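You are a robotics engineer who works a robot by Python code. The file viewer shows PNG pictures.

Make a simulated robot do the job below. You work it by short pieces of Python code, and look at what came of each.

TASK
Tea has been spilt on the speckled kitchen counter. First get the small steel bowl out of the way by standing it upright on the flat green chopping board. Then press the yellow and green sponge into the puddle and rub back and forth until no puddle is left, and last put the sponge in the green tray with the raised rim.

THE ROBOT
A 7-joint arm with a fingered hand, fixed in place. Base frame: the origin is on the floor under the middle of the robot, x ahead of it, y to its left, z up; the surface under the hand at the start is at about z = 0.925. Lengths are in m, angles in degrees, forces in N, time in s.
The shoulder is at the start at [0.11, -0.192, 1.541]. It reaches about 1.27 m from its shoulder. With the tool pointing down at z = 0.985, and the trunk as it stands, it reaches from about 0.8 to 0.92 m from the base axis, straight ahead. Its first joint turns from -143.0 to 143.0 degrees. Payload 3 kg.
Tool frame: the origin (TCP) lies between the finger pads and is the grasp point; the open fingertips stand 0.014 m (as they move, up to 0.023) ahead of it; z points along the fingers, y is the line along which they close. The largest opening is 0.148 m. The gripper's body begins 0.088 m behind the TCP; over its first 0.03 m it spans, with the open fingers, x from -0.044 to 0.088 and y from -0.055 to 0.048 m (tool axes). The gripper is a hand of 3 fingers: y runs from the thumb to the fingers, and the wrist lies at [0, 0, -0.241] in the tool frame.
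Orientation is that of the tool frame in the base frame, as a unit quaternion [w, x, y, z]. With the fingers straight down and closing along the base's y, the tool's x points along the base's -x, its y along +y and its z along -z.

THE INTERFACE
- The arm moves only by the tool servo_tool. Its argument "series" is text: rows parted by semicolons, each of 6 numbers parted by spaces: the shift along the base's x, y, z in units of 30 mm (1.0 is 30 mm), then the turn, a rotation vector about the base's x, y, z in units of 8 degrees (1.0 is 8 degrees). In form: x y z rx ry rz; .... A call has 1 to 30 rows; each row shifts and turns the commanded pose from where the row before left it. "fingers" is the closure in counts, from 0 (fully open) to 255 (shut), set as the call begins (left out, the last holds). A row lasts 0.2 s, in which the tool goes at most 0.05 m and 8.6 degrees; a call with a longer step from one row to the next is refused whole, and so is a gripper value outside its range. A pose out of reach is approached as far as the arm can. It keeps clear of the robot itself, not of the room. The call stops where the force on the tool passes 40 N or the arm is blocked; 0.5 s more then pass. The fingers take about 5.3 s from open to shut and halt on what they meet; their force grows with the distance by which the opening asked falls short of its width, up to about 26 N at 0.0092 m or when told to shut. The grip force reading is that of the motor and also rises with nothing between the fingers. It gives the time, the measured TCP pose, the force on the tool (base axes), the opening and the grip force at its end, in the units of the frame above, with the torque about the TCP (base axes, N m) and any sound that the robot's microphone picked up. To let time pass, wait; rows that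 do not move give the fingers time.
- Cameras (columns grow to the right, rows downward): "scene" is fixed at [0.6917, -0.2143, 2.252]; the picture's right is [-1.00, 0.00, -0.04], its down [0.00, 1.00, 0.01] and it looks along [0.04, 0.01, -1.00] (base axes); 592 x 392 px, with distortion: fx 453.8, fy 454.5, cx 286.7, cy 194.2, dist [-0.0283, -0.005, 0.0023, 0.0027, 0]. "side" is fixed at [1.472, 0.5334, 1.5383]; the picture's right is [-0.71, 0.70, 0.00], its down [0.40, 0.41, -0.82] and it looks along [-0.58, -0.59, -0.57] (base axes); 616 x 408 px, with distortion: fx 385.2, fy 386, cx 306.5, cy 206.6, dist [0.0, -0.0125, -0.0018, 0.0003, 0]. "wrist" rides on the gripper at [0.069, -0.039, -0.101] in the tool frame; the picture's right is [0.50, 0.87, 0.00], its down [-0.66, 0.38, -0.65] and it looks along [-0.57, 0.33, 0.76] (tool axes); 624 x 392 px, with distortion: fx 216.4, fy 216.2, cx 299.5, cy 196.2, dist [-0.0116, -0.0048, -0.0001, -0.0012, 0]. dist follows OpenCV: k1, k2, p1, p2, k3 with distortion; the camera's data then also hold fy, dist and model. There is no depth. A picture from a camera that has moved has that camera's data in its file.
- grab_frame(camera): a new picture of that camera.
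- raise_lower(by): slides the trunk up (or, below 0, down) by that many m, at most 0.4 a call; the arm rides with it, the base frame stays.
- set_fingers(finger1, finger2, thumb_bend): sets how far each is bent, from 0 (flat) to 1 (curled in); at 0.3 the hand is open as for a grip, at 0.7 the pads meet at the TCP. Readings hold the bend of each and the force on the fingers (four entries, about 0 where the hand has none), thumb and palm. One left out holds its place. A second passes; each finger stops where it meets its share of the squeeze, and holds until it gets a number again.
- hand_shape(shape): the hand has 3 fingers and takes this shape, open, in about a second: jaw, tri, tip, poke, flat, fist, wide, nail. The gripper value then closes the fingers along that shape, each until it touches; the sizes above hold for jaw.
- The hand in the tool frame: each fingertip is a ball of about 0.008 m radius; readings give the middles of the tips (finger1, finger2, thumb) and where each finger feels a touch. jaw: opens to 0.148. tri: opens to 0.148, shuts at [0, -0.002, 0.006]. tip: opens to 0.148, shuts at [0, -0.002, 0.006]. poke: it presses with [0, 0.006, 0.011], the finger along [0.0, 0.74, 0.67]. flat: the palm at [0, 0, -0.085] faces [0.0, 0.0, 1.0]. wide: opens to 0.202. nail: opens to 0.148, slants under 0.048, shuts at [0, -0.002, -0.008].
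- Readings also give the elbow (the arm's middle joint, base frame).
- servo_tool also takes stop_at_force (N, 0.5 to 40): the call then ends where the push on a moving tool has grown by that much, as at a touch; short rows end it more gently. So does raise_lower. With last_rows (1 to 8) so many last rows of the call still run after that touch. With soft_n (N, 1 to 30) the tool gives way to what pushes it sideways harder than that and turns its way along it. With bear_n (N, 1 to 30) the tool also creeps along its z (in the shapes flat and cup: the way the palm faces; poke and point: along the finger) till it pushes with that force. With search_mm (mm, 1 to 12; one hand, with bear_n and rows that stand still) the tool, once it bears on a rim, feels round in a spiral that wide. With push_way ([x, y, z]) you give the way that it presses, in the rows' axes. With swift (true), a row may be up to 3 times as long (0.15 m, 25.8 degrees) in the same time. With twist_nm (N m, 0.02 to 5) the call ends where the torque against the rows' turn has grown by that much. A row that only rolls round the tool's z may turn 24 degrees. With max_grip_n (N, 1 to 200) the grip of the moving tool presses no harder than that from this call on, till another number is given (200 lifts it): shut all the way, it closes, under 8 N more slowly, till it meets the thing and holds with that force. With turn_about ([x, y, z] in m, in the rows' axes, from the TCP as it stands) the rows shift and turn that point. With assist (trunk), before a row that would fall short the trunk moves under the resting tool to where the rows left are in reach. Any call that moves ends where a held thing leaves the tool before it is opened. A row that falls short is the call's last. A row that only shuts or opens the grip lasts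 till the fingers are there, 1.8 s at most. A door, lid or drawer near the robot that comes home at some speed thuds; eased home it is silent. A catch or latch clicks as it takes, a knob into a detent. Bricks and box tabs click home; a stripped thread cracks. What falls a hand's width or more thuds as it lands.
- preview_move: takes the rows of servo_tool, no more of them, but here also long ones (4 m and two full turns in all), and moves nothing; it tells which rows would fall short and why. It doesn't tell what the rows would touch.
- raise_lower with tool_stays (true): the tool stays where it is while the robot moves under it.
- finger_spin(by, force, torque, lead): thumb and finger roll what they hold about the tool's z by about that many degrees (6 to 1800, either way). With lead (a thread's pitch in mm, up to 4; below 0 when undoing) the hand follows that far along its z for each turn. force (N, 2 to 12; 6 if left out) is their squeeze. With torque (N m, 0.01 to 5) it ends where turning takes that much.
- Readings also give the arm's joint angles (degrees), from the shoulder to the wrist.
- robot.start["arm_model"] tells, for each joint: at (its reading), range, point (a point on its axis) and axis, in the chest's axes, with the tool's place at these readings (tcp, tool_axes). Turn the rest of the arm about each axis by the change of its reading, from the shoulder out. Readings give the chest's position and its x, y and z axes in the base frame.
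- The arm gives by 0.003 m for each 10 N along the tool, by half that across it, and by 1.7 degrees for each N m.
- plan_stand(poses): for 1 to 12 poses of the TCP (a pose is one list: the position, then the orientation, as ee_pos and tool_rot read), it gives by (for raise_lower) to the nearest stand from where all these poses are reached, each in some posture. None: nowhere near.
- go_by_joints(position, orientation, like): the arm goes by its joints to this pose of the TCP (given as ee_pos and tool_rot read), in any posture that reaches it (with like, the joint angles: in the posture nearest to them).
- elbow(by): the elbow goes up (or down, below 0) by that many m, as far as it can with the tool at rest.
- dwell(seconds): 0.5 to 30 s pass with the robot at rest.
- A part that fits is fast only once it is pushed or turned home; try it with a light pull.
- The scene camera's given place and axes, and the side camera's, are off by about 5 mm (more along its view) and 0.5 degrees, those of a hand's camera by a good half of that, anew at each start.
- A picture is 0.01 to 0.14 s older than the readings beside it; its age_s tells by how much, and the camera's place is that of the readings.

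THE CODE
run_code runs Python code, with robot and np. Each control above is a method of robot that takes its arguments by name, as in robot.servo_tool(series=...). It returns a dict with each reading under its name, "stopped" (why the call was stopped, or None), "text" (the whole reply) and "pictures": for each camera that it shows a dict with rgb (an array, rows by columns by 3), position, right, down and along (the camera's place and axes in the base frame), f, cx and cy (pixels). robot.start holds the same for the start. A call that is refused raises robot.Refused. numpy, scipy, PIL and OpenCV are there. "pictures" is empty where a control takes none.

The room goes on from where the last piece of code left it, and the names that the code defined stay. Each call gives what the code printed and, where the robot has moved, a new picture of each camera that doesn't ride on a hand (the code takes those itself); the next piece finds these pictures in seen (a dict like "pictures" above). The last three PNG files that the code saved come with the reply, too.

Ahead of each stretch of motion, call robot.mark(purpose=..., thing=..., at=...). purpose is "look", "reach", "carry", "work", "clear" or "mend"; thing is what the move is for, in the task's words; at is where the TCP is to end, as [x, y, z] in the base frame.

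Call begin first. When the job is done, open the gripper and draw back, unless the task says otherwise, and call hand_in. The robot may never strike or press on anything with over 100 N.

Request:
begin()

```text
The code runs in /workdir/runs/start0.
time_s: 0.0
ee_pos: [0.7062, -0.5668, 1.2505]
tool_rot: [-0.001, 0.001, 1.0, 0.0]
ft_force: [-0.1, 0.1, -0.4]
ft_torque: [0.0, 0.02, -0.02]
gripper_width: 0.1478
grip_force: 0.1
shape: jaw
bend: [0.3, 0.3, 0.3]
finger forces: [0.0, 0.0, 0.1, 0.0, 0.2, 0.0]
fingertips: [[0.0708, 0.0407, 0.0061], [-0.0711, 0.041, 0.0058], [-0.0006, -0.0824, 0.0053]]
joint angles: [90.9, 37.0, -36.3, 5.9, 22.8, -39.4, -98.2]
elbow: [0.4477, -0.5264, 1.5018]
trunk travel left (down, up): [-0.658, 0.232]
chest position: [0.001, -0.005, 1.4556]
chest axes: [[1.0, -0.0004, -0.0014], [0.0004, 1.0, 0.0027], [0.0014, -0.0027, 1.0]]
at 0 s; pictures: scene, side
```

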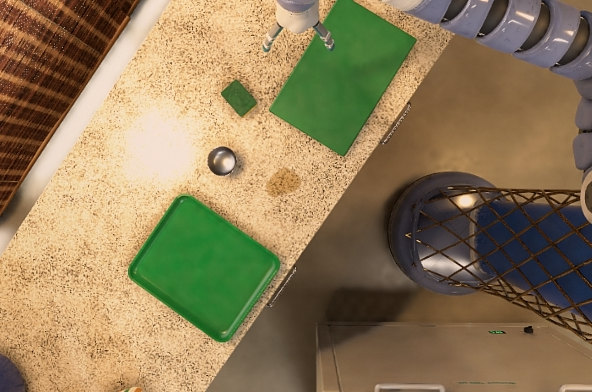

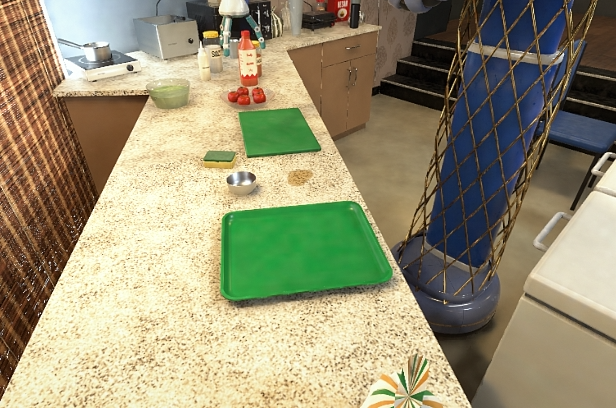

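```python
import cv2, json
from PIL import Image
print(robot.start.keys())
print({k:v for k,v in robot.start.items() if k not in('pictures','text')})
P=robot.start['pictures']
for k,v in P.items(): print(k,{a:b for a,b in v.items() if a!='rgb'})
def crop(pic,box,s,name):
    im=Image.fromarray(np.asarray(pic['rgb']).astype(np.uint8)).crop(box)
    im=im.resize((im.width*s,im.height*s),Image.BICUBIC); im.save(name)
crop(P['scene'],(190,60,330,220),7,'a.png')
crop(P['side'],(185,130,335,215),7,'b.png')
w=robot.grab_frame(camera='wrist')
print(w['text'])
pw=w['pictures']['wrist']; print({a:b for a,b in pw.items() if a!='rgb'})
crop(pw,(0,0,624,392),2,'c.png')
```

```text
dict_keys(['stopped', 'text', 'time_s', 'ee_pos', 'tool_rot', 'ft_force', 'ft_torque', 'gripper_width', 'grip_force', 'shape', 'bend', 'finger forces', 'fingertips', 'joint angles', 'elbow', 'trunk travel left (down, up)', 'chest position', 'chest axes', 'pictures', 'arm_model'])
{'stopped': None, 'time_s': 0.0, 'ee_pos': [0.7062, -0.5668, 1.2505], 'tool_rot': [-0.001, 0.001, 1.0, 0.0], 'ft_force': [-0.1, 0.1, -0.4], 'ft_torque': [0.0, 0.02, -0.02], 'gripper_width': 0.1478, 'grip_force': 0.1, 'shape': 'jaw', 'bend': [0.3, 0.3, 0.3], 'finger forces': [0.0, 0.0, 0.1, 0.0, 0.2, 0.0], 'fingertips': [[0.0708, 0.0407, 0.0061], [-0.0711, 0.041, 0.0058], [-0.0006, -0.0824, 0.0053]], 'joint angles': [90.9, 37.0, -36.3, 5.9, 22.8, -39.4, -98.2], 'elbow': [0.4477, -0.5264, 1.5018], 'trunk travel left (down, up)': [-0.658, 0.232], 'chest position': [0.001, -0.005, 1.4556], 'chest axes': [[1.0, -0.0004, -0.0014], [0.0004, 1.0, 0.0027], [0.0014, -0.0027, 1.0]], 'arm_model': {'at': [90.93, 37.02, -36.29, 5.94, 22.81, -39.44, -98.22], 'range': [[-141.0, 141.0], [-24.0, 37.0], [-36.0, 36.0], [-17.0, 37.0], [-164.0, 164.0],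 [-39.0, 39.0], [-172.0, 172.0]], 'point': [[0.1078, -0.1878, 0.0858], [0.106, -0.3126, -0.0843], [0.1508, -0.4473, -0.0322], [0.4475, -0.5216, 0.0477], [0.5167, -0.5315, 0.0856], [0.7031, -0.5586, 0.0413], [0.7032, -0.5589, -0.0187]], 'axis': [[0.0014, -0.0027, -1.0], [-2.9996, 0.0487, -0.0044], [-0.009, -0.7236, -1.8645], [-1.2575, -3.5379, 1.3791], [0.8706, -0.1238, 0.4762], [-0.4292, -2.9691, 0.0126], [0.0014, -0.0045, -1.0]], 'slides': [False, False, False, False, False, False, False], 'tcp': [0.7034, -0.5597, -0.1994], 'tool_axes': [[-1.0, 0.0001, -0.0014], [0.0002, 1.0, -0.0045], [0.0014, -0.0045, -1.0]]}}
scene {'position': array([ 0.6917, -0.2143,  2.252 ]), 'right': array([-9.993e-01,  4.000e-04, -3.740e-02]), 'down': array([0.    , 0.9999, 0.0122]), 'along': array([ 0.0374,  0.0122, -0.9992]), 'f': 453.8, 'cx': 286.7, 'cy': 194.2, 'fy': 454.5, 'dist': array([-0.0283, -0.005 ,  0.0023,  0.0027,  0.    ]), 'model': 'radial', 'age_s': 0.036}
wrist {'position': array([ 0.6378, -0.6066,  1.3518]), 'right': array([-4.997e-01,  8.662e-01, -5.000e-04]), 'down': array([0.6562, 0.379 , 0.6525]), 'along': array([ 0.5653,  0.3258, -0.7578]), 'f': 216.4, 'cx': 299.5, 'cy': 196.2, 'fy': 216.2, 'dist': array([-0.0116, -0.0048, -0.0001, -0.0012,  0.    ]), 'model': 'radial', 'age_s': 0.025}
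side {'position': array([1.472 , 0.5334, 1.5383]), 'right': array([-0.7146,  0.6995,  0.    ]), 'down': array([ 0.3968,  0.4053, -0.8236]), 'along': array([-0.5761, -0.5885, -0.5672]), 'f': 385.2, 'cx': 306.5, 'cy': 206.6, 'fy': 386.0, 'dist': array([ 0.    , -0.0125, -0.0018,  0.0003,  0.    ]), 'model': 'radial', 'age_s': 0.051}
taken
{'position': array([ 0.6378, -0.6066,  1.3518]), 'right': array([-4.997e-01,  8.662e-01, -5.000e-04]), 'down': array([0.6562, 0.379 , 0.6525]), 'along': array([ 0.5653,  0.3258, -0.7578]), 'f': 216.4, 'cx': 299.5, 'cy': 196.2, 'fy': 216.2, 'dist': array([-0.0116, -0.0048, -0.0001, -0.0012,  0.    ]), 'model': 'radial', 'age_s': 0.025}
at 0 s; pictures: a.png, b.png, c.png
```

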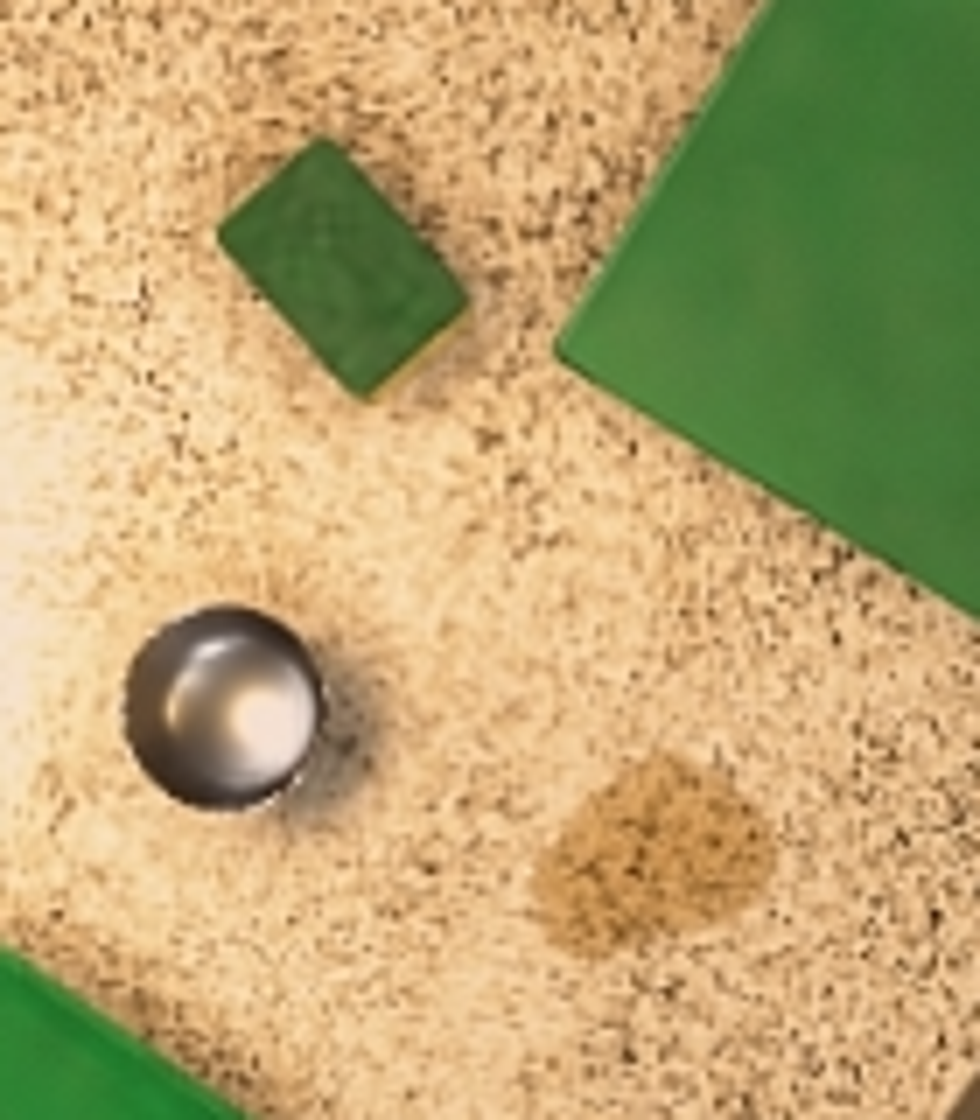

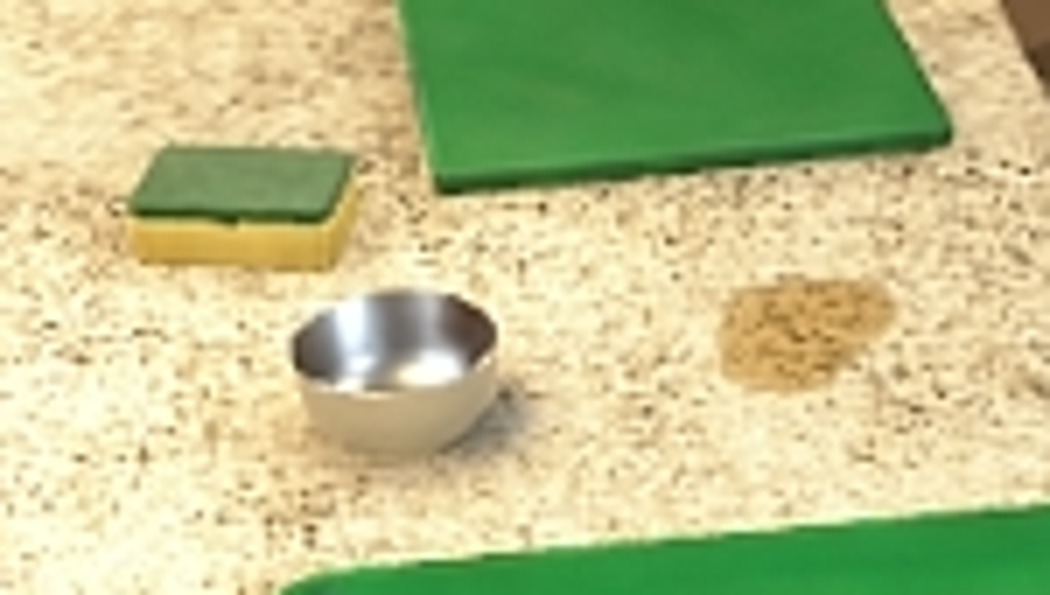

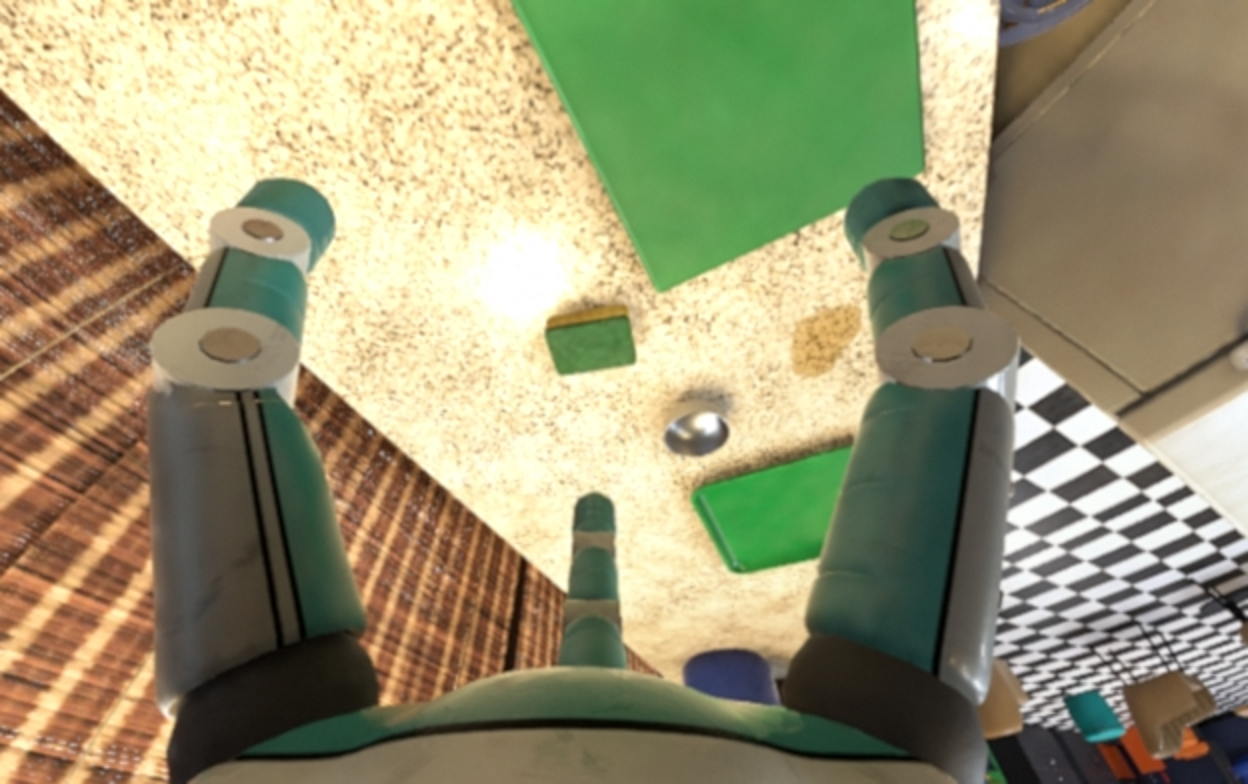

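```python
from scipy.spatial.transform import Rotation as Rot
from scipy.optimize import least_squares
def K(p): return np.array([[p['f'],0,p['cx']],[0,p['fy'],p['cy']],[0,0,1.]])
def ray(p,uv):
    n=cv2.undistortPoints(np.array([[uv]],float),K(p),np.array(p['dist'],float))[0,0]
    d=n[0]*np.array(p['right'])+n[1]*np.array(p['down'])+np.array(p['along'])
    return np.array(p['position']),d/np.linalg.norm(d)
def onz(p,uv,z):
    o,d=ray(p,uv); return o+d*(z-o[2])/d[2]
def proj(p,X):
    X=np.atleast_2d(X)-np.array(p['position'])
    c=np.stack([X@p['right'],X@p['down'],X@p['along']],1)
    return cv2.projectPoints(c,np.zeros(3),np.zeros(3),K(p),np.array(p['dist'],float))[0][:,0]
def tri(obs):
    A=np.zeros((3,3));b=np.zeros(3)
    for p,uv in obs:
        o,d=ray(p,uv);M=np.eye(3)-np.outer(d,d);A+=M;b+=M@o
    X=np.linalg.solve(A,b)
    return X,[np.round(proj(p,X)[0]-uv,1) for p,uv in obs]
def un(xy,box,s): return np.array([box[0]+(xy[0]+.5)/s-.5,box[1]+(xy[1]+.5)/s-.5])
S=lambda x,y:un((x,y),(190,60),7); D=lambda x,y:un((x,y),(185,130),7); W=lambda x,y:un((x,y),(0,0),2)
sc,sd=P['scene'],P['side']
np.set_printoptions(precision=4,suppress=True)
for n,a,b,c in [('sp1',S(214,236),D(127,210),W(559,375)),('sp2',S(362,404),D(330,215),W(637,361)),('sp3',S(472,299),D(358,152),W(628,315)),('sp4',S(325,134),D(165,145),W(544,330)),
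 ('bowl',S(224,707),D(395,340),W(696,432)),('board1',S(553,353),D(438,180),W(660,292)),('pud',S(655,858),D(800,330),W(824,340))]:
    print(n,tri([(sc,a),(sd,b)]),tri([(sc,a),(sd,b),(pw,c)]))
print('bowl',[onz(sc,S(*q),.965) for q in [(122,707),(326,707),(224,604),(224,811)]])
print('pud',[onz(sc,S(*q),.925) for q in [(530,880),(590,960),(740,915),(780,850),(735,790),(665,752),(590,790)]])
print('board',[onz(sc,q,.937) for q in [(269,110),(342,156),(416,39),(343,-5)]])
print('tray',[onz(sc,q,.945) for q in [(183,192),(283,260),(226,344),(126,274)]])
crop(pw,(250,130,450,250),6,'c.png')
crop(sc,(100,170,320,360),5,'a.png')
crop(sd,(200,0,400,310),4,'b.png')
```

```text
sp1 (array([ 0.934 , -0.4899,  0.9582]), [array([-0.8, -0.6]), array([0.9, 0.2])]) (array([ 0.9334, -0.4908,  0.9569]), [array([-0.5, -0.8]), array([1. , 0.4]), array([-0. ,  0.4])])
sp2 (array([ 0.8717, -0.4197,  0.9595]), [array([-0.5, -0.4]), array([0.6, 0.1])]) (array([ 0.8709, -0.4219,  0.9569]), [array([-0.1, -1. ]), array([0.5, 0.5]), array([0.5, 0.7])])
sp3 (array([ 0.8261, -0.4617,  0.9606]), [array([-0.4, -0.3]), array([0.5, 0.1])]) (array([ 0.8251, -0.4637,  0.9583]), [array([ 0. , -0.9]), array([0.4, 0.4]), array([0.3, 0.7])])
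sp4 (array([ 0.8876, -0.5305,  0.9608]), [array([-0.8, -0.6]), array([0.8, 0.1])]) (array([ 0.8864, -0.5322,  0.9585]), [array([-0.2, -1. ]), array([1. , 0.5]), array([-0.1,  0.9])])
bowl (array([ 0.9266, -0.2952,  0.9682]), [array([-0.4, -0.3]), array([0.5, 0.1])]) (array([ 0.9252, -0.2973,  0.9645]), [array([ 0.3, -0.9]), array([0.6, 0.7]), array([0.1, 1. ])])
board1 (array([ 0.7947, -0.4429,  0.9414]), [array([-0.5, -0.4]), array([0.5, 0.1])]) (array([ 0.7938, -0.4439,  0.94  ]), [array([-0.1, -0.6]), array([0.6, 0.3]), array([-0.1,  0.6])])
pud (array([ 0.7525, -0.2342,  0.9278]), [array([-0.3, -0.3]), array([0.4, 0. ])]) (array([ 0.752 , -0.2348,  0.9266]), [array([-0.1, -0.5]), array([0.4, 0.2]), array([0.1, 0.3])])
bowl [array([ 0.9682, -0.2948,  0.965 ]), array([ 0.8842, -0.2944,  0.965 ]), array([ 0.9261, -0.3365,  0.965 ]), array([ 0.9261, -0.2522,  0.965 ])]
pud [array([ 0.8042, -0.2242,  0.925 ]), array([ 0.779 , -0.1907,  0.925 ]), array([ 0.7162, -0.2095,  0.925 ]), array([ 0.6995, -0.2366,  0.925 ]), array([ 0.7183, -0.2617,  0.925 ]), array([ 0.7476, -0.2776,  0.925 ]), array([ 0.779 , -0.2618,  0.925 ])]
board [array([ 0.7924, -0.4425,  0.937 ]), array([ 0.5813, -0.3084,  0.937 ]), array([ 0.3695, -0.6443,  0.937 ]), array([ 0.5784, -0.7743,  0.937 ])]
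tray [array([ 1.0433, -0.2049,  0.945 ]), array([ 0.7515, -0.0086,  0.945 ]), array([0.9185, 0.2376, 0.945 ]), array([1.2148, 0.0358, 0.945 ])]
at 0 s; pictures: c.png, a.png, b.png
```

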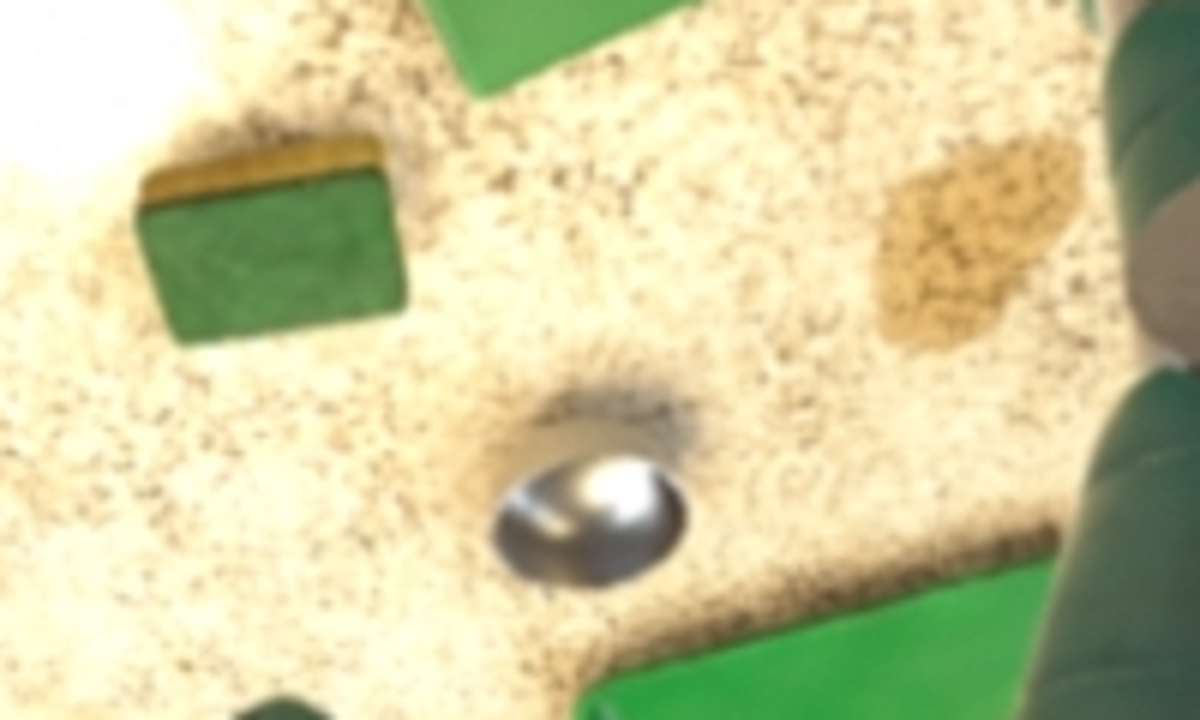

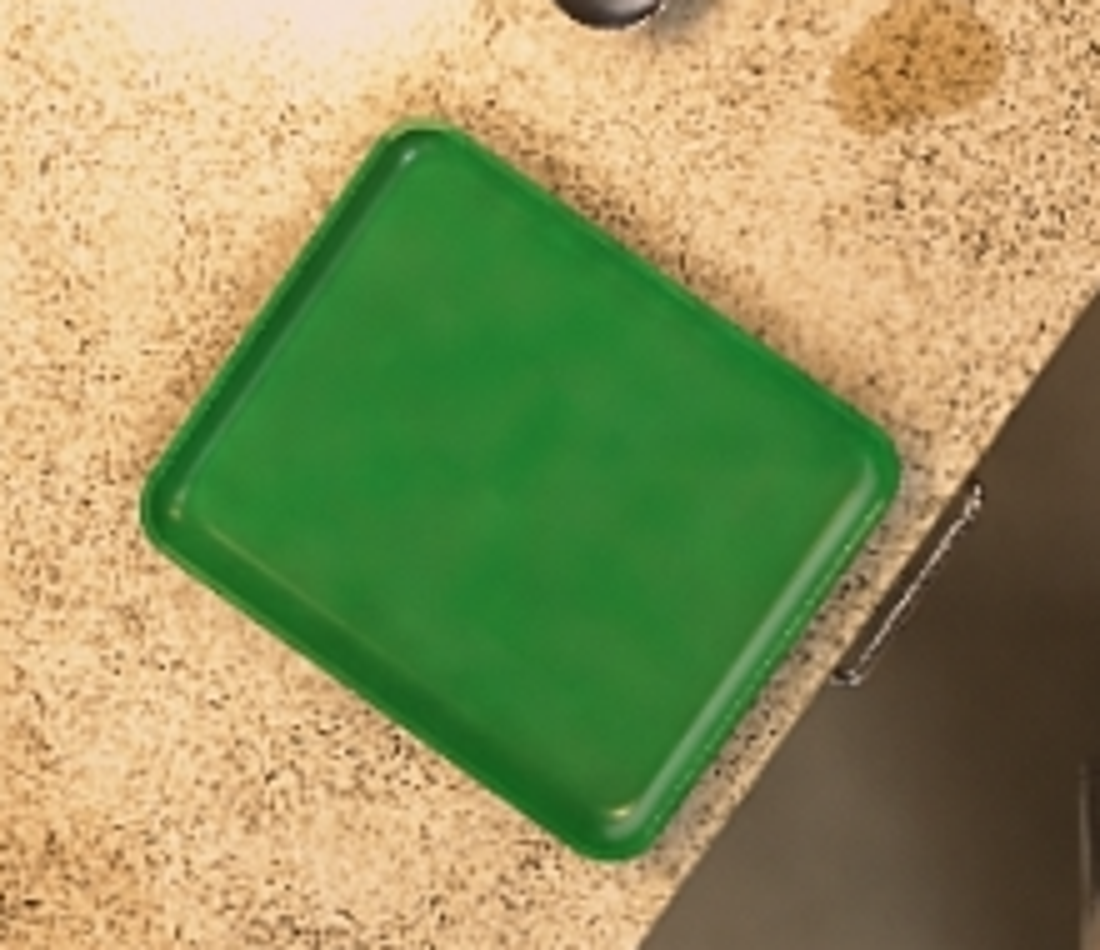

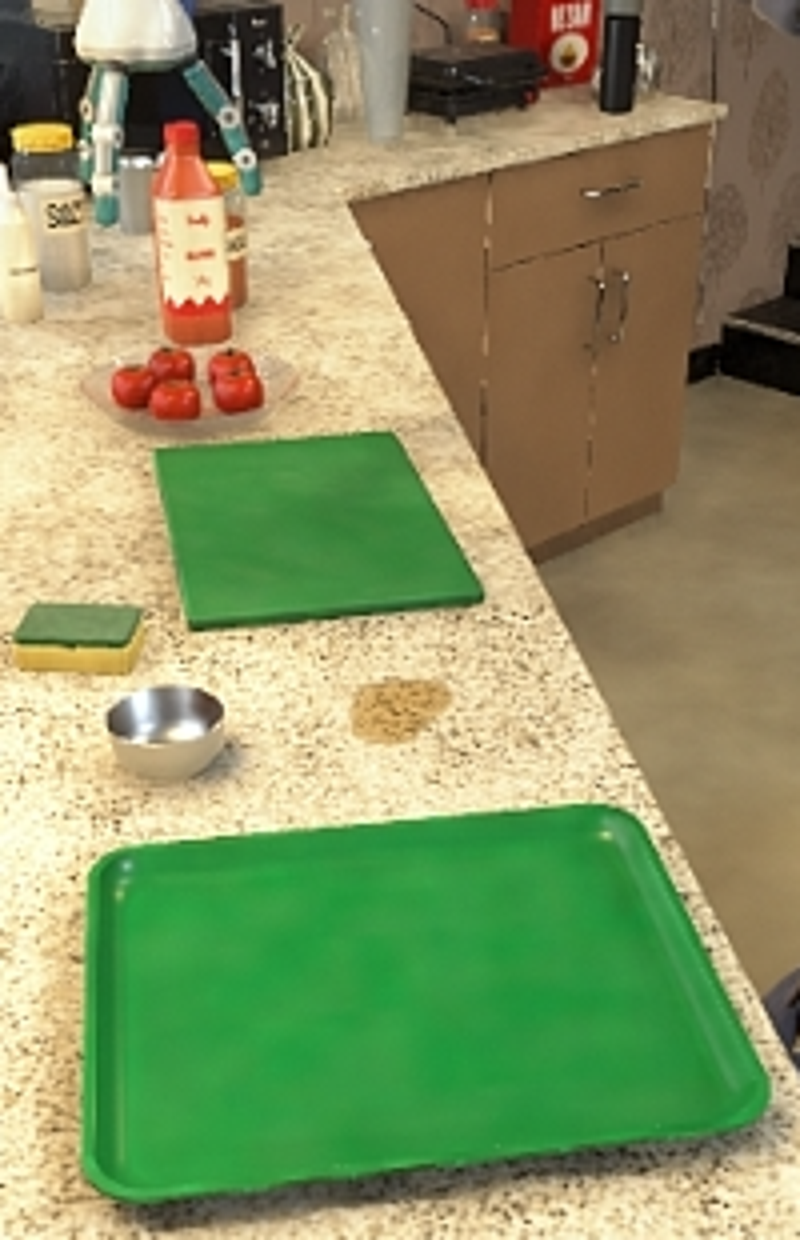

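```python
R0=Rot.from_quat([0,1,0,0])
def quat(yaw):
    q=(Rot.from_euler('z',yaw,degrees=True)*R0).as_quat(); return [float(q[3]),*map(float,q[:3])]
poses={'bowl':[.925,-.297,.955]+quat(20),'bowlup':[.925,-.297,1.06]+quat(20),'board':[.62,-.50,.968]+quat(20),'boardup':[.62,-.50,1.06]+quat(20),
'sp':[.885,-.484,.955]+quat(42),'spup':[.885,-.484,1.05]+quat(42),'p1':[.69,-.29,.95]+quat(42),'p2':[.81,-.18,.95]+quat(42),'p3':[.68,-.23,.95]+quat(42),'tray':[.95,0,.96]+quat(50),'trayup':[.95,0,1.1]+quat(50)}
for k,v in poses.items(): print(k,robot.plan_stand(poses=[v])['text'])
print(robot.plan_stand(poses=list(poses.values())))
```

```text
bowl by: -0.3
bowlup by: -0.2
board by: 0.1
boardup by: 0.2
sp by: -0.3
spup by: -0.2
p1 by: 0.1
p2 by: 0.0
p3 by: 0.1
tray by: None
trayup by: None
{'stopped': None, 'text': 'by: None', 'by': None, 'pictures': {}}
at 0 s; pictures: scene, side
```

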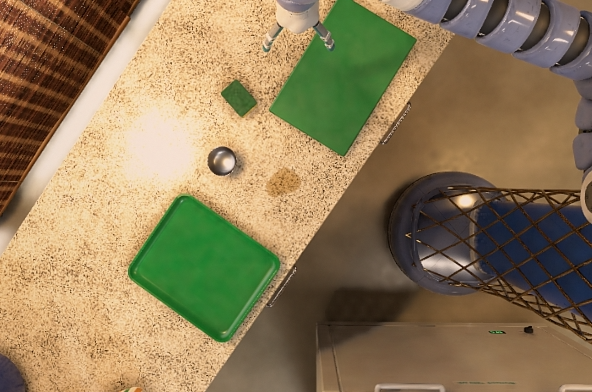

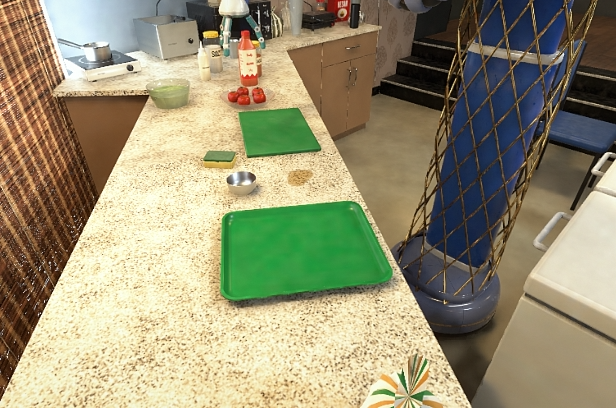

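```python
AM=robot.start['arm_model']
q0=np.array(AM['at']);rng=np.array(AM['range']);pts=np.array(AM['point']);axs=np.array(AM['axis'])
def rv(v):
    return cv2.Rodrigues(np.asarray(v,float))[0]
def fk(q,allp=False):
    R=np.eye(3);t=np.zeros(3);out=[]
    for i in range(7):
        out.append(R@pts[i]+t)
        Ri=rv(axs[i]*np.radians(q[i]-q0[i]))
        t=t+R@(pts[i]-Ri@pts[i]);R=R@Ri
    p=R@np.array(AM['tcp'])+t;Rt=R@np.array(AM['tool_axes']).T
    return (p,Rt,np.array(out)) if allp else (p,Rt)
lo=rng[:,0]-.0;hi=rng[:,1]+.0
def ik(p,Rt,qi,reg=1e-5):
    qi=np.clip(qi,lo+1e-3,hi-1e-3)
    def f(q):
        a,b=fk(q); return np.r_[a-p,0.2*Rot.from_matrix(b@Rt.T).as_rotvec(),reg*(q-qi)]
    s=least_squares(f,qi,bounds=(lo,hi),max_nfev=60)
    return s.x,np.linalg.norm(s.fun[:6])
import time
t=time.time()
ch=np.array([0.001,-0.005,1.4556])
print('rows: z rel chest; cols: radius from joint-1 axis')
rs=np.arange(.5,.95,.04);print('      ',' '.join('%4.2f'%r for r in rs))
for z in np.arange(-.0,-.75,-.05):
    row=[]
    for r in rs:
        p=np.array([pts[0,0]+r*np.cos(-.4),pts[0,1]+r*np.sin(-.4),z])
        q,e=ik(p,R0.as_matrix(),q0);row.append(e*1000)
    print('%5.2f '%z,' '.join('%4.0f'%e for e in row))
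print(time.time()-t)
for k,v in poses.items(): print(k,np.hypot(v[0]-.109,v[1]+.193))
```

```text
rows: z rel chest; cols: radius from joint-1 axis
       0.50 0.54 0.58 0.62 0.66 0.70 0.74 0.78 0.82 0.86 0.90 0.94
-0.00   152  143  132  123  116  110  103   95   76   72   81  102
-0.05   165  145  126  110   97   89   80   69   46   49   68   90
-0.10   170  143  118   96   78   65   53   22   18   37   57   80
-0.15   160  132  105   79   56   37   22    1    7   27   48   72
-0.20   142  115   88   61   33    5    0    0    0   19   42   66
-0.25   125  101   76   52   28    3    0    0    0   13   37   63
-0.30   112   90   68   45   21    0    0    0    0   10   35   61
-0.35    61   70   50   29    7    0    0    0    0    9   35   61
-0.40    33   14    0    0    0    0    0    0    0   12   37   63
-0.45     0    0    0    0    0    0    0    0    0   16   42   68
-0.50     0    0    0    0    0    0    0    0    0   23   49   75
-0.55     0    0    0    0    0    0    0    0    7   32   58   85
-0.60     0    0    0    0    0    0    0    0   18   44   70   97
-0.65     0    0    0    0    0    0    0    7   32   58   84  111
-0.70     0    0    0    0    0    0    0   24   49   75  102  129
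4.242608070373535
bowl 0.8226007537074107
bowlup 0.8226007537074107
board 0.5961291806311783
boardup 0.5961291806311783
sp 0.8287683632958005
spup 0.8287683632958005
p1 0.5890415944566223
p2 0.701120531720474
p3 0.5721975183448458
tray 0.8628615184373446
trayup 0.8628615184373446
at 0 s; pictures: none, as the robot has not moved
```

```python
for z in [-.3,-.4,-.45,-.5,-.55,-.6]:
    q=q0.copy()
    for r in [.84,.82,.78,.74,.70,.66,.62,.58,.54]:
        p=np.array([pts[0,0]+r*np.cos(-.1),pts[0,1]+r*np.sin(-.1),z])
        q,e=ik(p,R0.as_matrix(),q);print(z,r,np.round(q),round(e*1000))
def ser(rows): return '; '.join(' '.join('%.4f'%x for x in np.r_[np.array(r[:3])/.03,np.array(r[3:])/8]) for r in rows)
cur=np.array(robot.start['ee_pos'])
def pv(wps,cur):
    rows=[];c=np.r_[cur,0]
    for w in wps:
        w=np.array(w);d=w-c;rows.append([*d[:3],0,0,d[3]]);c=w
    return robot.preview_move(series=ser(rows))
r=pv([[.925,-.297,1.06,0],[.925,-.297,.955,0],[.925,-.297,1.02,0],[.72,-.49,1.02,0],[.72,-.49,.968,0],[.64,-.54,.968,0],[.885,-.484,1.02,42],[.885,-.484,.955,42],[.81,-.2,.955,42],[.75,-.234,.955,42],[.68,-.25,.955,42]],cur)
print(r)
```

```text
-0.3 0.84 [ 24.  29. -11.   7.  -0. -39. -92.] 0
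-0.3 0.82 [ 26.  32. -12.   2.   3. -35. -91.] 0
-0.3 0.78 [ 27.  35. -13.  -3.   6. -30. -92.] 0
-0.3 0.74 [ 27.  37. -13.  -7.   9. -27. -93.] 0
-0.3 0.7 [  -7.   37.   13.   -8.   -9.  -26. -105.] 0
-0.3 0.66 [ -31.   37.   28.   -3.  -17.  -30. -113.] 0
-0.3 0.62 [ -44.   37.   36.   -0.  -20.  -32. -119.] 1
-0.3 0.58 [ -45.   37.   36.   -1.  -23.  -33. -118.] 24
-0.3 0.54 [ -45.   37.   36.   -1.  -25.  -34. -117.] 48
-0.4 0.84 [ 21.  26.  -9.   9.  -4. -38. -94.] 0
-0.4 0.82 [ 29.  28. -15.   4.  -3. -34. -89.] 0
-0.4 0.78 [ 32.  31. -17.  -2.   2. -29. -88.] 0
-0.4 0.74 [ 32.  33. -18.  -6.   5. -25. -88.] 0
-0.4 0.7 [ 33.  34. -19.  -9.   9. -22. -90.] 0
-0.4 0.66 [ 33.  35. -19. -11.  12. -19. -92.] 0
-0.4 0.62 [ 33.  36. -19. -14.  15. -16. -96.] 0
-0.4 0.58 [  32.   37.  -19.  -17.   19.  -14. -100.] 0
-0.4 0.54 [  38.   37.  -24.  -17.   25.  -14. -101.] 14
-0.45 0.84 [ 16.  25.  -5.   9.  -3. -36. -97.] 3
-0.45 0.82 [ 16.  27.  -5.   3.  -1. -31. -96.] 0
-0.45 0.78 [ 16.  30.  -5.  -3.   0. -26. -96.] 0
-0.45 0.74 [ 16.  31.  -5.  -6.   1. -23. -96.] 0
-0.45 0.7 [ 16.  32.  -5. -10.   2. -20. -96.] 0
-0.45 0.66 [ 16.  33.  -5. -12.   2. -17. -97.] 0
-0.45 0.62 [ 16.  33.  -5. -15.   3. -14. -98.] 0
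-0.45 0.58 [ 19.  34.  -8. -17.   6. -11. -98.] 0
-0.45 0.54 [ 40.  35. -26. -17.  22. -11. -97.] 0
-0.5 0.84 [ 16.  23.  -5.   9.  -4. -35. -97.] 10
-0.5 0.82 [ 16.  25.  -5.   6.  -3. -33. -96.] 0
-0.5 0.78 [ 16.  28.  -5.  -1.  -1. -26. -95.] 0
-0.5 0.74 [ 16.  29.  -5.  -5.  -0. -22. -96.] 0
-0.5 0.7 [ 16.  30.  -5.  -9.   0. -19. -96.] 0
-0.5 0.66 [ 16.  31.  -5. -11.   1. -16. -96.] 0
-0.5 0.62 [ 16.  31.  -5. -14.   1. -13. -96.] 0
-0.5 0.58 [ 16.  31.  -5. -16.   2. -10. -97.] 0
-0.5 0.54 [ 33.  32. -21. -17.   8.  -9. -88.] 0
-0.55 0.84 [ 16.  22.  -5.   9.  -4. -33. -97.] 19
-0.55 0.82 [ 16.  22.  -5.   9.  -4. -33. -97.] 7
-0.55 0.78 [ 16.  26.  -5.   1.  -2. -26. -96.] 0
-0.55 0.74 [ 16.  27.  -5.  -4.  -1. -22. -95.] 0
-0.55 0.7 [ 16.  28.  -5.  -7.  -1. -19. -95.] 0
-0.55 0.66 [ 16.  29.  -5. -10.  -1. -15. -95.] 0
-0.55 0.62 [ 16.  29.  -5. -13.  -0. -12. -95.] 0
-0.55 0.58 [ 16.  29.  -5. -15.  -0. -10. -95.] 0
-0.55 0.54 [ 17.  29.  -7. -17.  -1.  -7. -92.] 0
-0.6 0.84 [ 16.  21.  -5.   9.  -4. -30. -97.] 31
-0.6 0.82 [ 16.  20.  -5.   9.  -5. -31. -97.] 18
-0.6 0.78 [ 16.  23.  -5.   4.  -4. -28. -96.] 0
-0.6 0.74 [ 16.  25.  -5.  -2.  -3. -23. -95.] 0
-0.6 0.7 [ 16.  26.  -5.  -6.  -2. -19. -95.] 0
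-0.6 0.66 [ 16.  27.  -5.  -9.  -2. -15. -95.] 0
-0.6 0.62 [ 15.  27.  -5. -11.  -2. -12. -94.] 0
-0.6 0.58 [ 15.  27.  -4. -13.  -2.  -9. -94.] 0
-0.6 0.54 [ 14.  27.  -4. -15.  -3.  -6. -94.] 0
{'stopped': None, 'text': 'would fall short: row 4, 5, 6, 7, 9, 10, 11 (row 4: joint 2, 3 at its end (1 is at the shoulder); short by 0.117 m and 0.0 degrees; the last pose is in reach with the trunk moved by 0.05 m; with assist the robot looks for a place from which the rows are in reach)\nfingertips at the last pose, as now bent (base frame): [[0.599, -0.265, 0.951], [0.705, -0.17, 0.951], [0.734, -0.309, 0.951]]', 'would fall short': 'row 4, 5, 6, 7, 9, 10, 11 (row 4: joint 2, 3 at its end (1 is at the shoulder); short by 0.117 m and 0.0 degrees; the last pose is in reach with the trunk moved by 0.05 m; with assist the robot looks for a place from which the rows are in reach)', 'fingertips at the last pose, as now bent (base frame)': [[0.599, -0.265, 0.951], [0.705, -0.17, 0.951], [0.734, -0.309, 0.951]], 'pictures': {}}
at 0 s; pictures: scene, side
```

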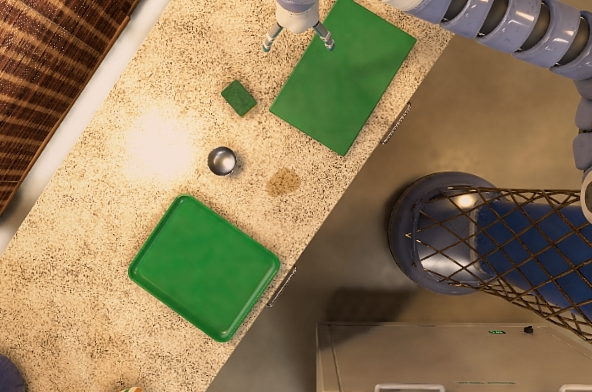

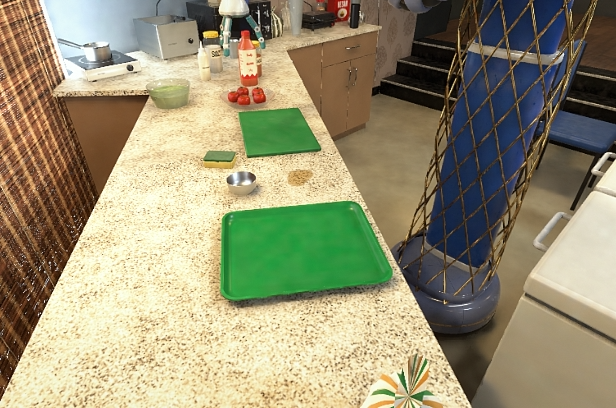

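```python
import re
t=time.time()
def pol(r,a): return [0.109+r*np.cos(a),-0.193+r*np.sin(a)]
rs=[.85,.84,.83,.82,.80,.78,.76,.74,.72,.70,.68,.66,.64,.62,.60,.58,.56]
print('     ',' '.join('%4.2f'%r for r in rs))
for z in [1.1,1.05,1.02,.99,.97,.955,.94,.92,.90,.88,.85,.8]:
    row=[]
    for r_ in rs:
        r=pv([pol(.79,-.15)+[1.06,0],pol(r_,-.15)+[z,0]],cur)
        s=r.get('would fall short','')
        m=re.search(r'short by ([\d.]+) m',r['text'])
        row.append('%4.0f'%(1000*float(m.group(1))) if m else '   .')
    print('%5.3f'%z,' '.join(row),flush=True)
    if time.time()-t>100:break
print(time.time()-t, r['text'])
```

```text
0.85 0.84 0.83 0.82 0.80 0.78 0.76 0.74 0.72 0.70 0.68 0.66 0.64 0.62 0.60 0.58 0.56
1.100  353  353  353  353  353  353  353  353  353  353  353  353  353  353  353  353  353
1.050  353  353  353  353  353  353  353  353  353  353  353  353  353  353  353  353  353
1.020  353  353  353  353  353  353  353  353  353  353  353  353  353  353  353  353  353
0.990  353  353  353  353  353  353  353  353  353  353  353  353  353  353  353  353  353
0.970  353  353  353  353  353  353  353  353  353  353  353  353  353  353  353  353  353
0.955  353  353  353  353  353  353  353  353  353  353  353  353  353  353  353  353  353
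0.940  353  353  353  353  353  353  353  353  353  353  353  353  353  353  353  353  353
0.920  353  353  353  353  353  353  353  353  353  353  353  353  353  353  353  353  353
0.900  353  353  353  353  353  353  353  353  353  353  353  353  353  353  353  353  353
0.880  353  353  353  353  353  353  353  353  353  353  353  353  353  353  353  353  353
0.850  353  353  353  353  353  353  353  353  353  353  353  353  353  353  353  353  353
0.800  353  353  353  353  353  353  353  353  353  353  353  353  353  353  353  353  353
68.07368493080139 would fall short: row 1, 2 (row 1: joint 2, 3, 6 at its end (1 is at the shoulder); short by 0.353 m and 0.0 degrees; another posture of the arm reaches the last pose; with assist the robot looks for a place from which the rows are in reach)
fingertips at the last pose, as now bent (base frame): [[0.591, -0.234, 0.796], [0.733, -0.234, 0.796], [0.662, -0.357, 0.796]]
at 0 s; pictures: scene, side
```

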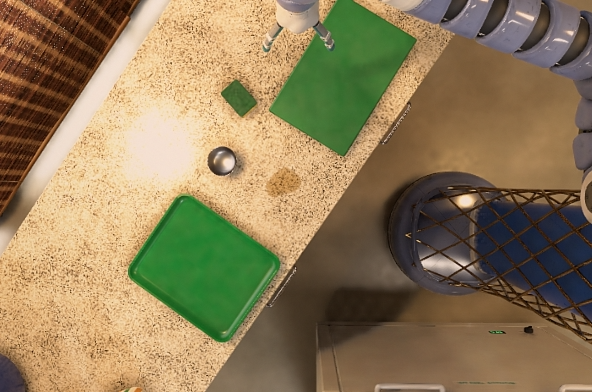

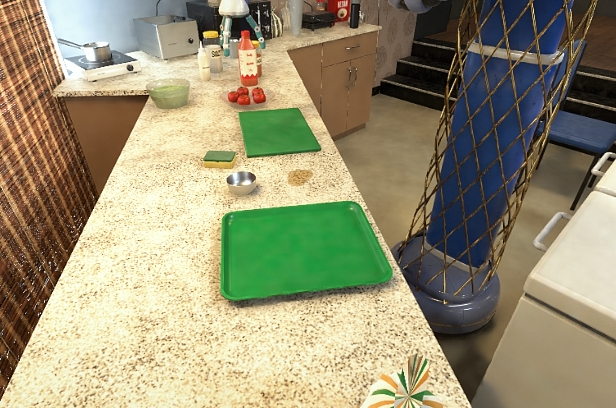

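```python
t=time.time()
rs=[.85,.84,.83,.82,.80,.78,.76,.74,.72,.70,.68,.66,.64,.62,.60,.57]
print('     ',' '.join('%4.2f'%r for r in rs))
for z in [1.1,1.05,1.02,.99,.97,.955,.94,.92,.90,.88,.85]:
    row=[]
    for r_ in rs:
        r=pv([[.925,-.297,1.06,0],pol(.78,-.13)+[z,0],pol(r_,-.13)+[z,0]],cur)
        m=re.search(r'short by ([\d.]+) m',r['text'])
        row.append('%4.0f'%(1000*float(m.group(1))) if m else '   .')
    print('%5.3f'%z,' '.join(row),r['text'][:70].replace('\n',' '),flush=True)
    if time.time()-t>100:break
print(time.time()-t, r['text'])
```

```text
0.85 0.84 0.83 0.82 0.80 0.78 0.76 0.74 0.72 0.70 0.68 0.66 0.64 0.62 0.60 0.57
1.100    .    .    .    .    .    .    .    .   17   37   57   77   95  117  132  167 would fall short: row 3 (row 3: joint 3 at its end (1 is at the should
1.050    .    .    .    .    .    .    .    .   13   33   53   73   92  113  133  163 would fall short: row 3 (row 3: joint 2, 3 at its end (1 is at the sho
1.020    4    .    .    .    .    .    .    .    9   29   49   69   89  109  128  159 would fall short: row 3 (row 3: joint 2, 3 at its end (1 is at the sho
0.990    8    .    .    .    .    .    .    .    .   21   42   61   82  101  121  151 would fall short: row 3 (row 3: joint 2, 3 at its end (1 is at the sho
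0.970   10    .    .    .    .    .    .    .    .   15   34   55   76   95  115  145 would fall short: row 3 (row 3: joint 2, 3 at its end (1 is at the sho
0.955   14    4    .    .    .    .    .    .    .   10   31   50   69   90  109  138 would fall short: row 3 (row 3: joint 2, 3 at its end (1 is at the sho
0.940   17    7    .    .    .    .    .    .    .    .   25   44   64   84  103  134 would fall short: row 3 (row 3: joint 2, 3 at its end (1 is at the sho
0.920   21   11    .    .    .    .    .    .    .    .   16   36   55   76   94  126 would fall short: row 3 (row 3: joint 2, 3 at its end (1 is at the sho
0.900   24   15    6    .    .    .    .    .    .    .    6   26   47   66   86  116 would fall short: row 3 (row 3: joint 2, 3 at its end (1 is at the sho
0.880   30   20   12    .    .    .    .    .    .    .    .   12   34   52   74  104 would fall short: row 3 (row 3: joint 2, 3 at its end (1 is at the sho
0.850   39   28   18    9    .    .    .    .    .    .    .    .   11   32   51   82 would fall short: row 3 (row 3: joint 2, 3 at its end (1 is at the sho
46.00864553451538 would fall short: row 3 (row 3: joint 2, 3 at its end (1 is at the shoulder); short by 0.082 m and 0.0 degrees; another posture of the arm reaches the last pose; with assist the robot looks for a place from which the rows are in reach)
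fingertips at the last pose, as now bent (base frame): [[0.603, -0.224, 0.846], [0.745, -0.224, 0.846], [0.674, -0.347, 0.846]]
at 0 s; pictures: scene, side
```

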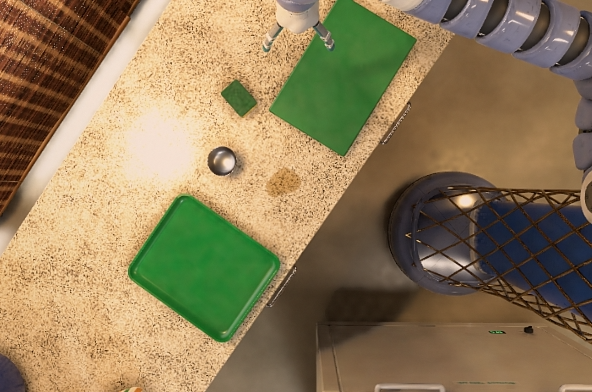

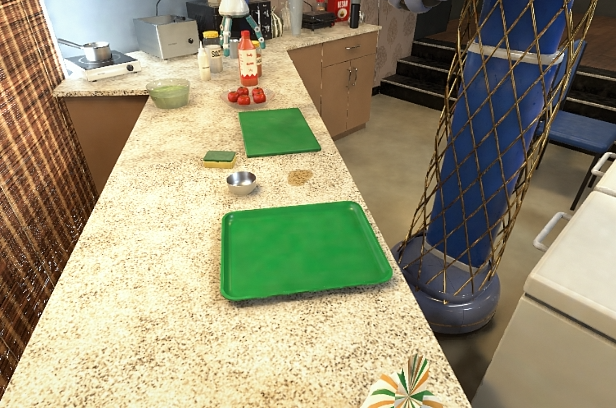

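```python
t=time.time()
rs=[.70,.68,.66,.64,.62,.60,.58,.56]
print('     ',' '.join('%5.2f'%r for r in rs))
for z in [1.1,1.06,1.03,1.0,.97,.95,.92,.90]:
    row=[]
    for r_ in rs:
        r=pv([[.925,-.297,1.06,0],pol(.78,-.13)+[z,0],pol(r_,-.13)+[z,0]],cur)
        tx=r['text'];m=re.search(r'trunk moved by ([-\d.]+) m',tx)
        row.append('    P' if 'another posture' in tx else ('%5s'%m.group(1) if m else ('    .' if 'short by' not in tx else '    ?')))
    print('%5.3f'%z,' '.join(row),flush=True)
    if time.time()-t>100:break
print(time.time()-t)
```

```text
0.70  0.68  0.66  0.64  0.62  0.60  0.58  0.56
1.100  0.15  0.15  0.15   0.2   0.2   0.2   0.2   0.2
1.060   0.1   0.1  0.15  0.15  0.15  0.15  0.15  0.15
1.030  0.05   0.1   0.1   0.1   0.1   0.1   0.1   0.1
1.000  0.05  0.05  0.05   0.1   0.1   0.1   0.1   0.1
0.970     P  0.05  0.05  0.05  0.05  0.05  0.05  0.05
0.950     P     P     P  0.05  0.05  0.05  0.05  0.05
0.920     .     P     P     P     P     P     P     P
0.900     .     P     P     P     P     P     P     P
18.390369653701782
at 0 s; pictures: scene, side
```

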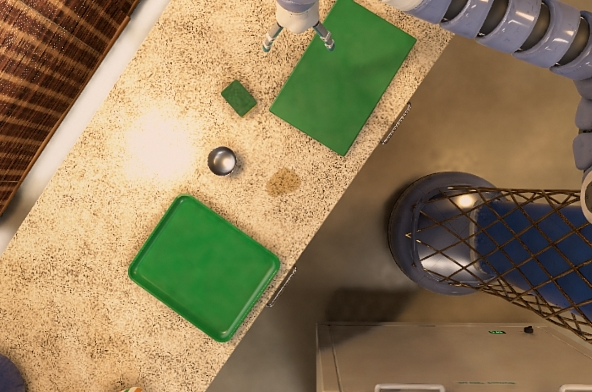

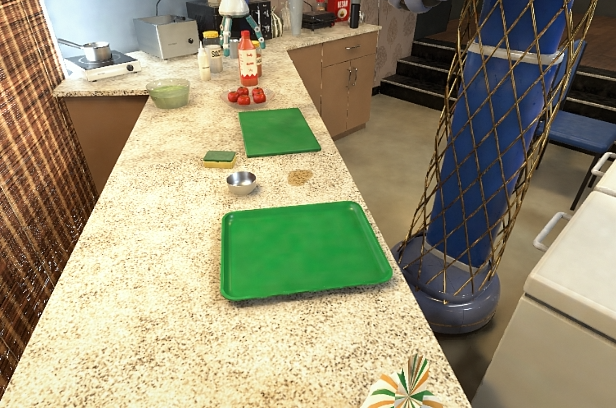

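```python
def wristdown(q2,q3,q4):
    def f(x):
        a,b=fk([0,q2,q3,q4,x[0],x[1],-98]);return b[:,2]-[0,0,-1]
    s=least_squares(f,[0,-25]);a,b=fk([0,q2,q3,q4,*s.x,-98])
    return np.round([np.hypot(*(a[:2]-pts[0,:2])),a[2]+1.4556,*s.x],3)
for q2,q3 in [(37,-36),(37,0),(25,-36),(25,0)]:
    print(q2,q3)
    for q4 in [12,6,0,-5,-10,-17]: print('  ',q4,wristdown(q2,q3,q4))
print(fk(q0))
for r_,z in [(.7,1.0),(.64,.95),(.64,.92),(.6,1.0)]:
    print(robot.plan_stand(poses=[pol(r_,-.13)+[z]+quat(0)])['text'])
crop(sd,(200,0,616,340),3,'a.png')
crop(sc,(250,0,592,300),3,'b.png')
```

```text
37 -36
   12 [  0.659   1.351  32.249 -46.671]
   6 [  0.703   1.256  22.992 -39.537]
   0 [  0.697   1.158  20.179 -32.081]
   -5 [  0.66    1.087  20.566 -25.824]
   -10 [  0.601   1.036  23.606 -19.635]
   -17 [  0.498   1.004  37.287 -11.491]
37 0
   12 [  0.734   1.503   0.429 -53.029]
   6 [  0.783   1.408   0.217 -45.029]
   0 [  0.789   1.301   0.165 -37.029]
   -5 [  0.76    1.216   0.154 -30.362]
   -10 [  0.704   1.146   0.163 -23.696]
   -17 [  0.593   1.089   0.226 -14.362]
25 -36
   12 [  0.751   1.167 -19.028 -43.849]
   6 [  0.744   1.064 -14.914 -36.183]
   0 [  0.697   0.968 -14.171 -28.432]
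   -5 [  0.635   0.906 -15.496 -21.983]
   -10 [  0.563   0.868 -19.537 -15.616]
   -17 [  0.492   0.859 -40.466  -7.361]
25 0
   12 [  0.837   1.075   0.188 -41.029]
   6 [  0.821   0.969   0.16  -33.029]
   0 [  0.763   0.878   0.164 -25.029]
   -5 [  0.689   0.827   0.193 -18.362]
   -10 [  0.603   0.803   0.276 -11.696]
   -17 [ 0.48   0.822  1.283 -2.363]
(array([ 0.7034, -0.5597, -0.1994]), array([[-1.    ,  0.0002,  0.0014],
       [ 0.0001,  1.    , -0.0045],
       [-0.0014, -0.0045, -1.    ]]))
by: 0.1
by: 0.1
by: 0.0
by: 0.1
at 0 s; pictures: scene, side, a.png, b.png
```

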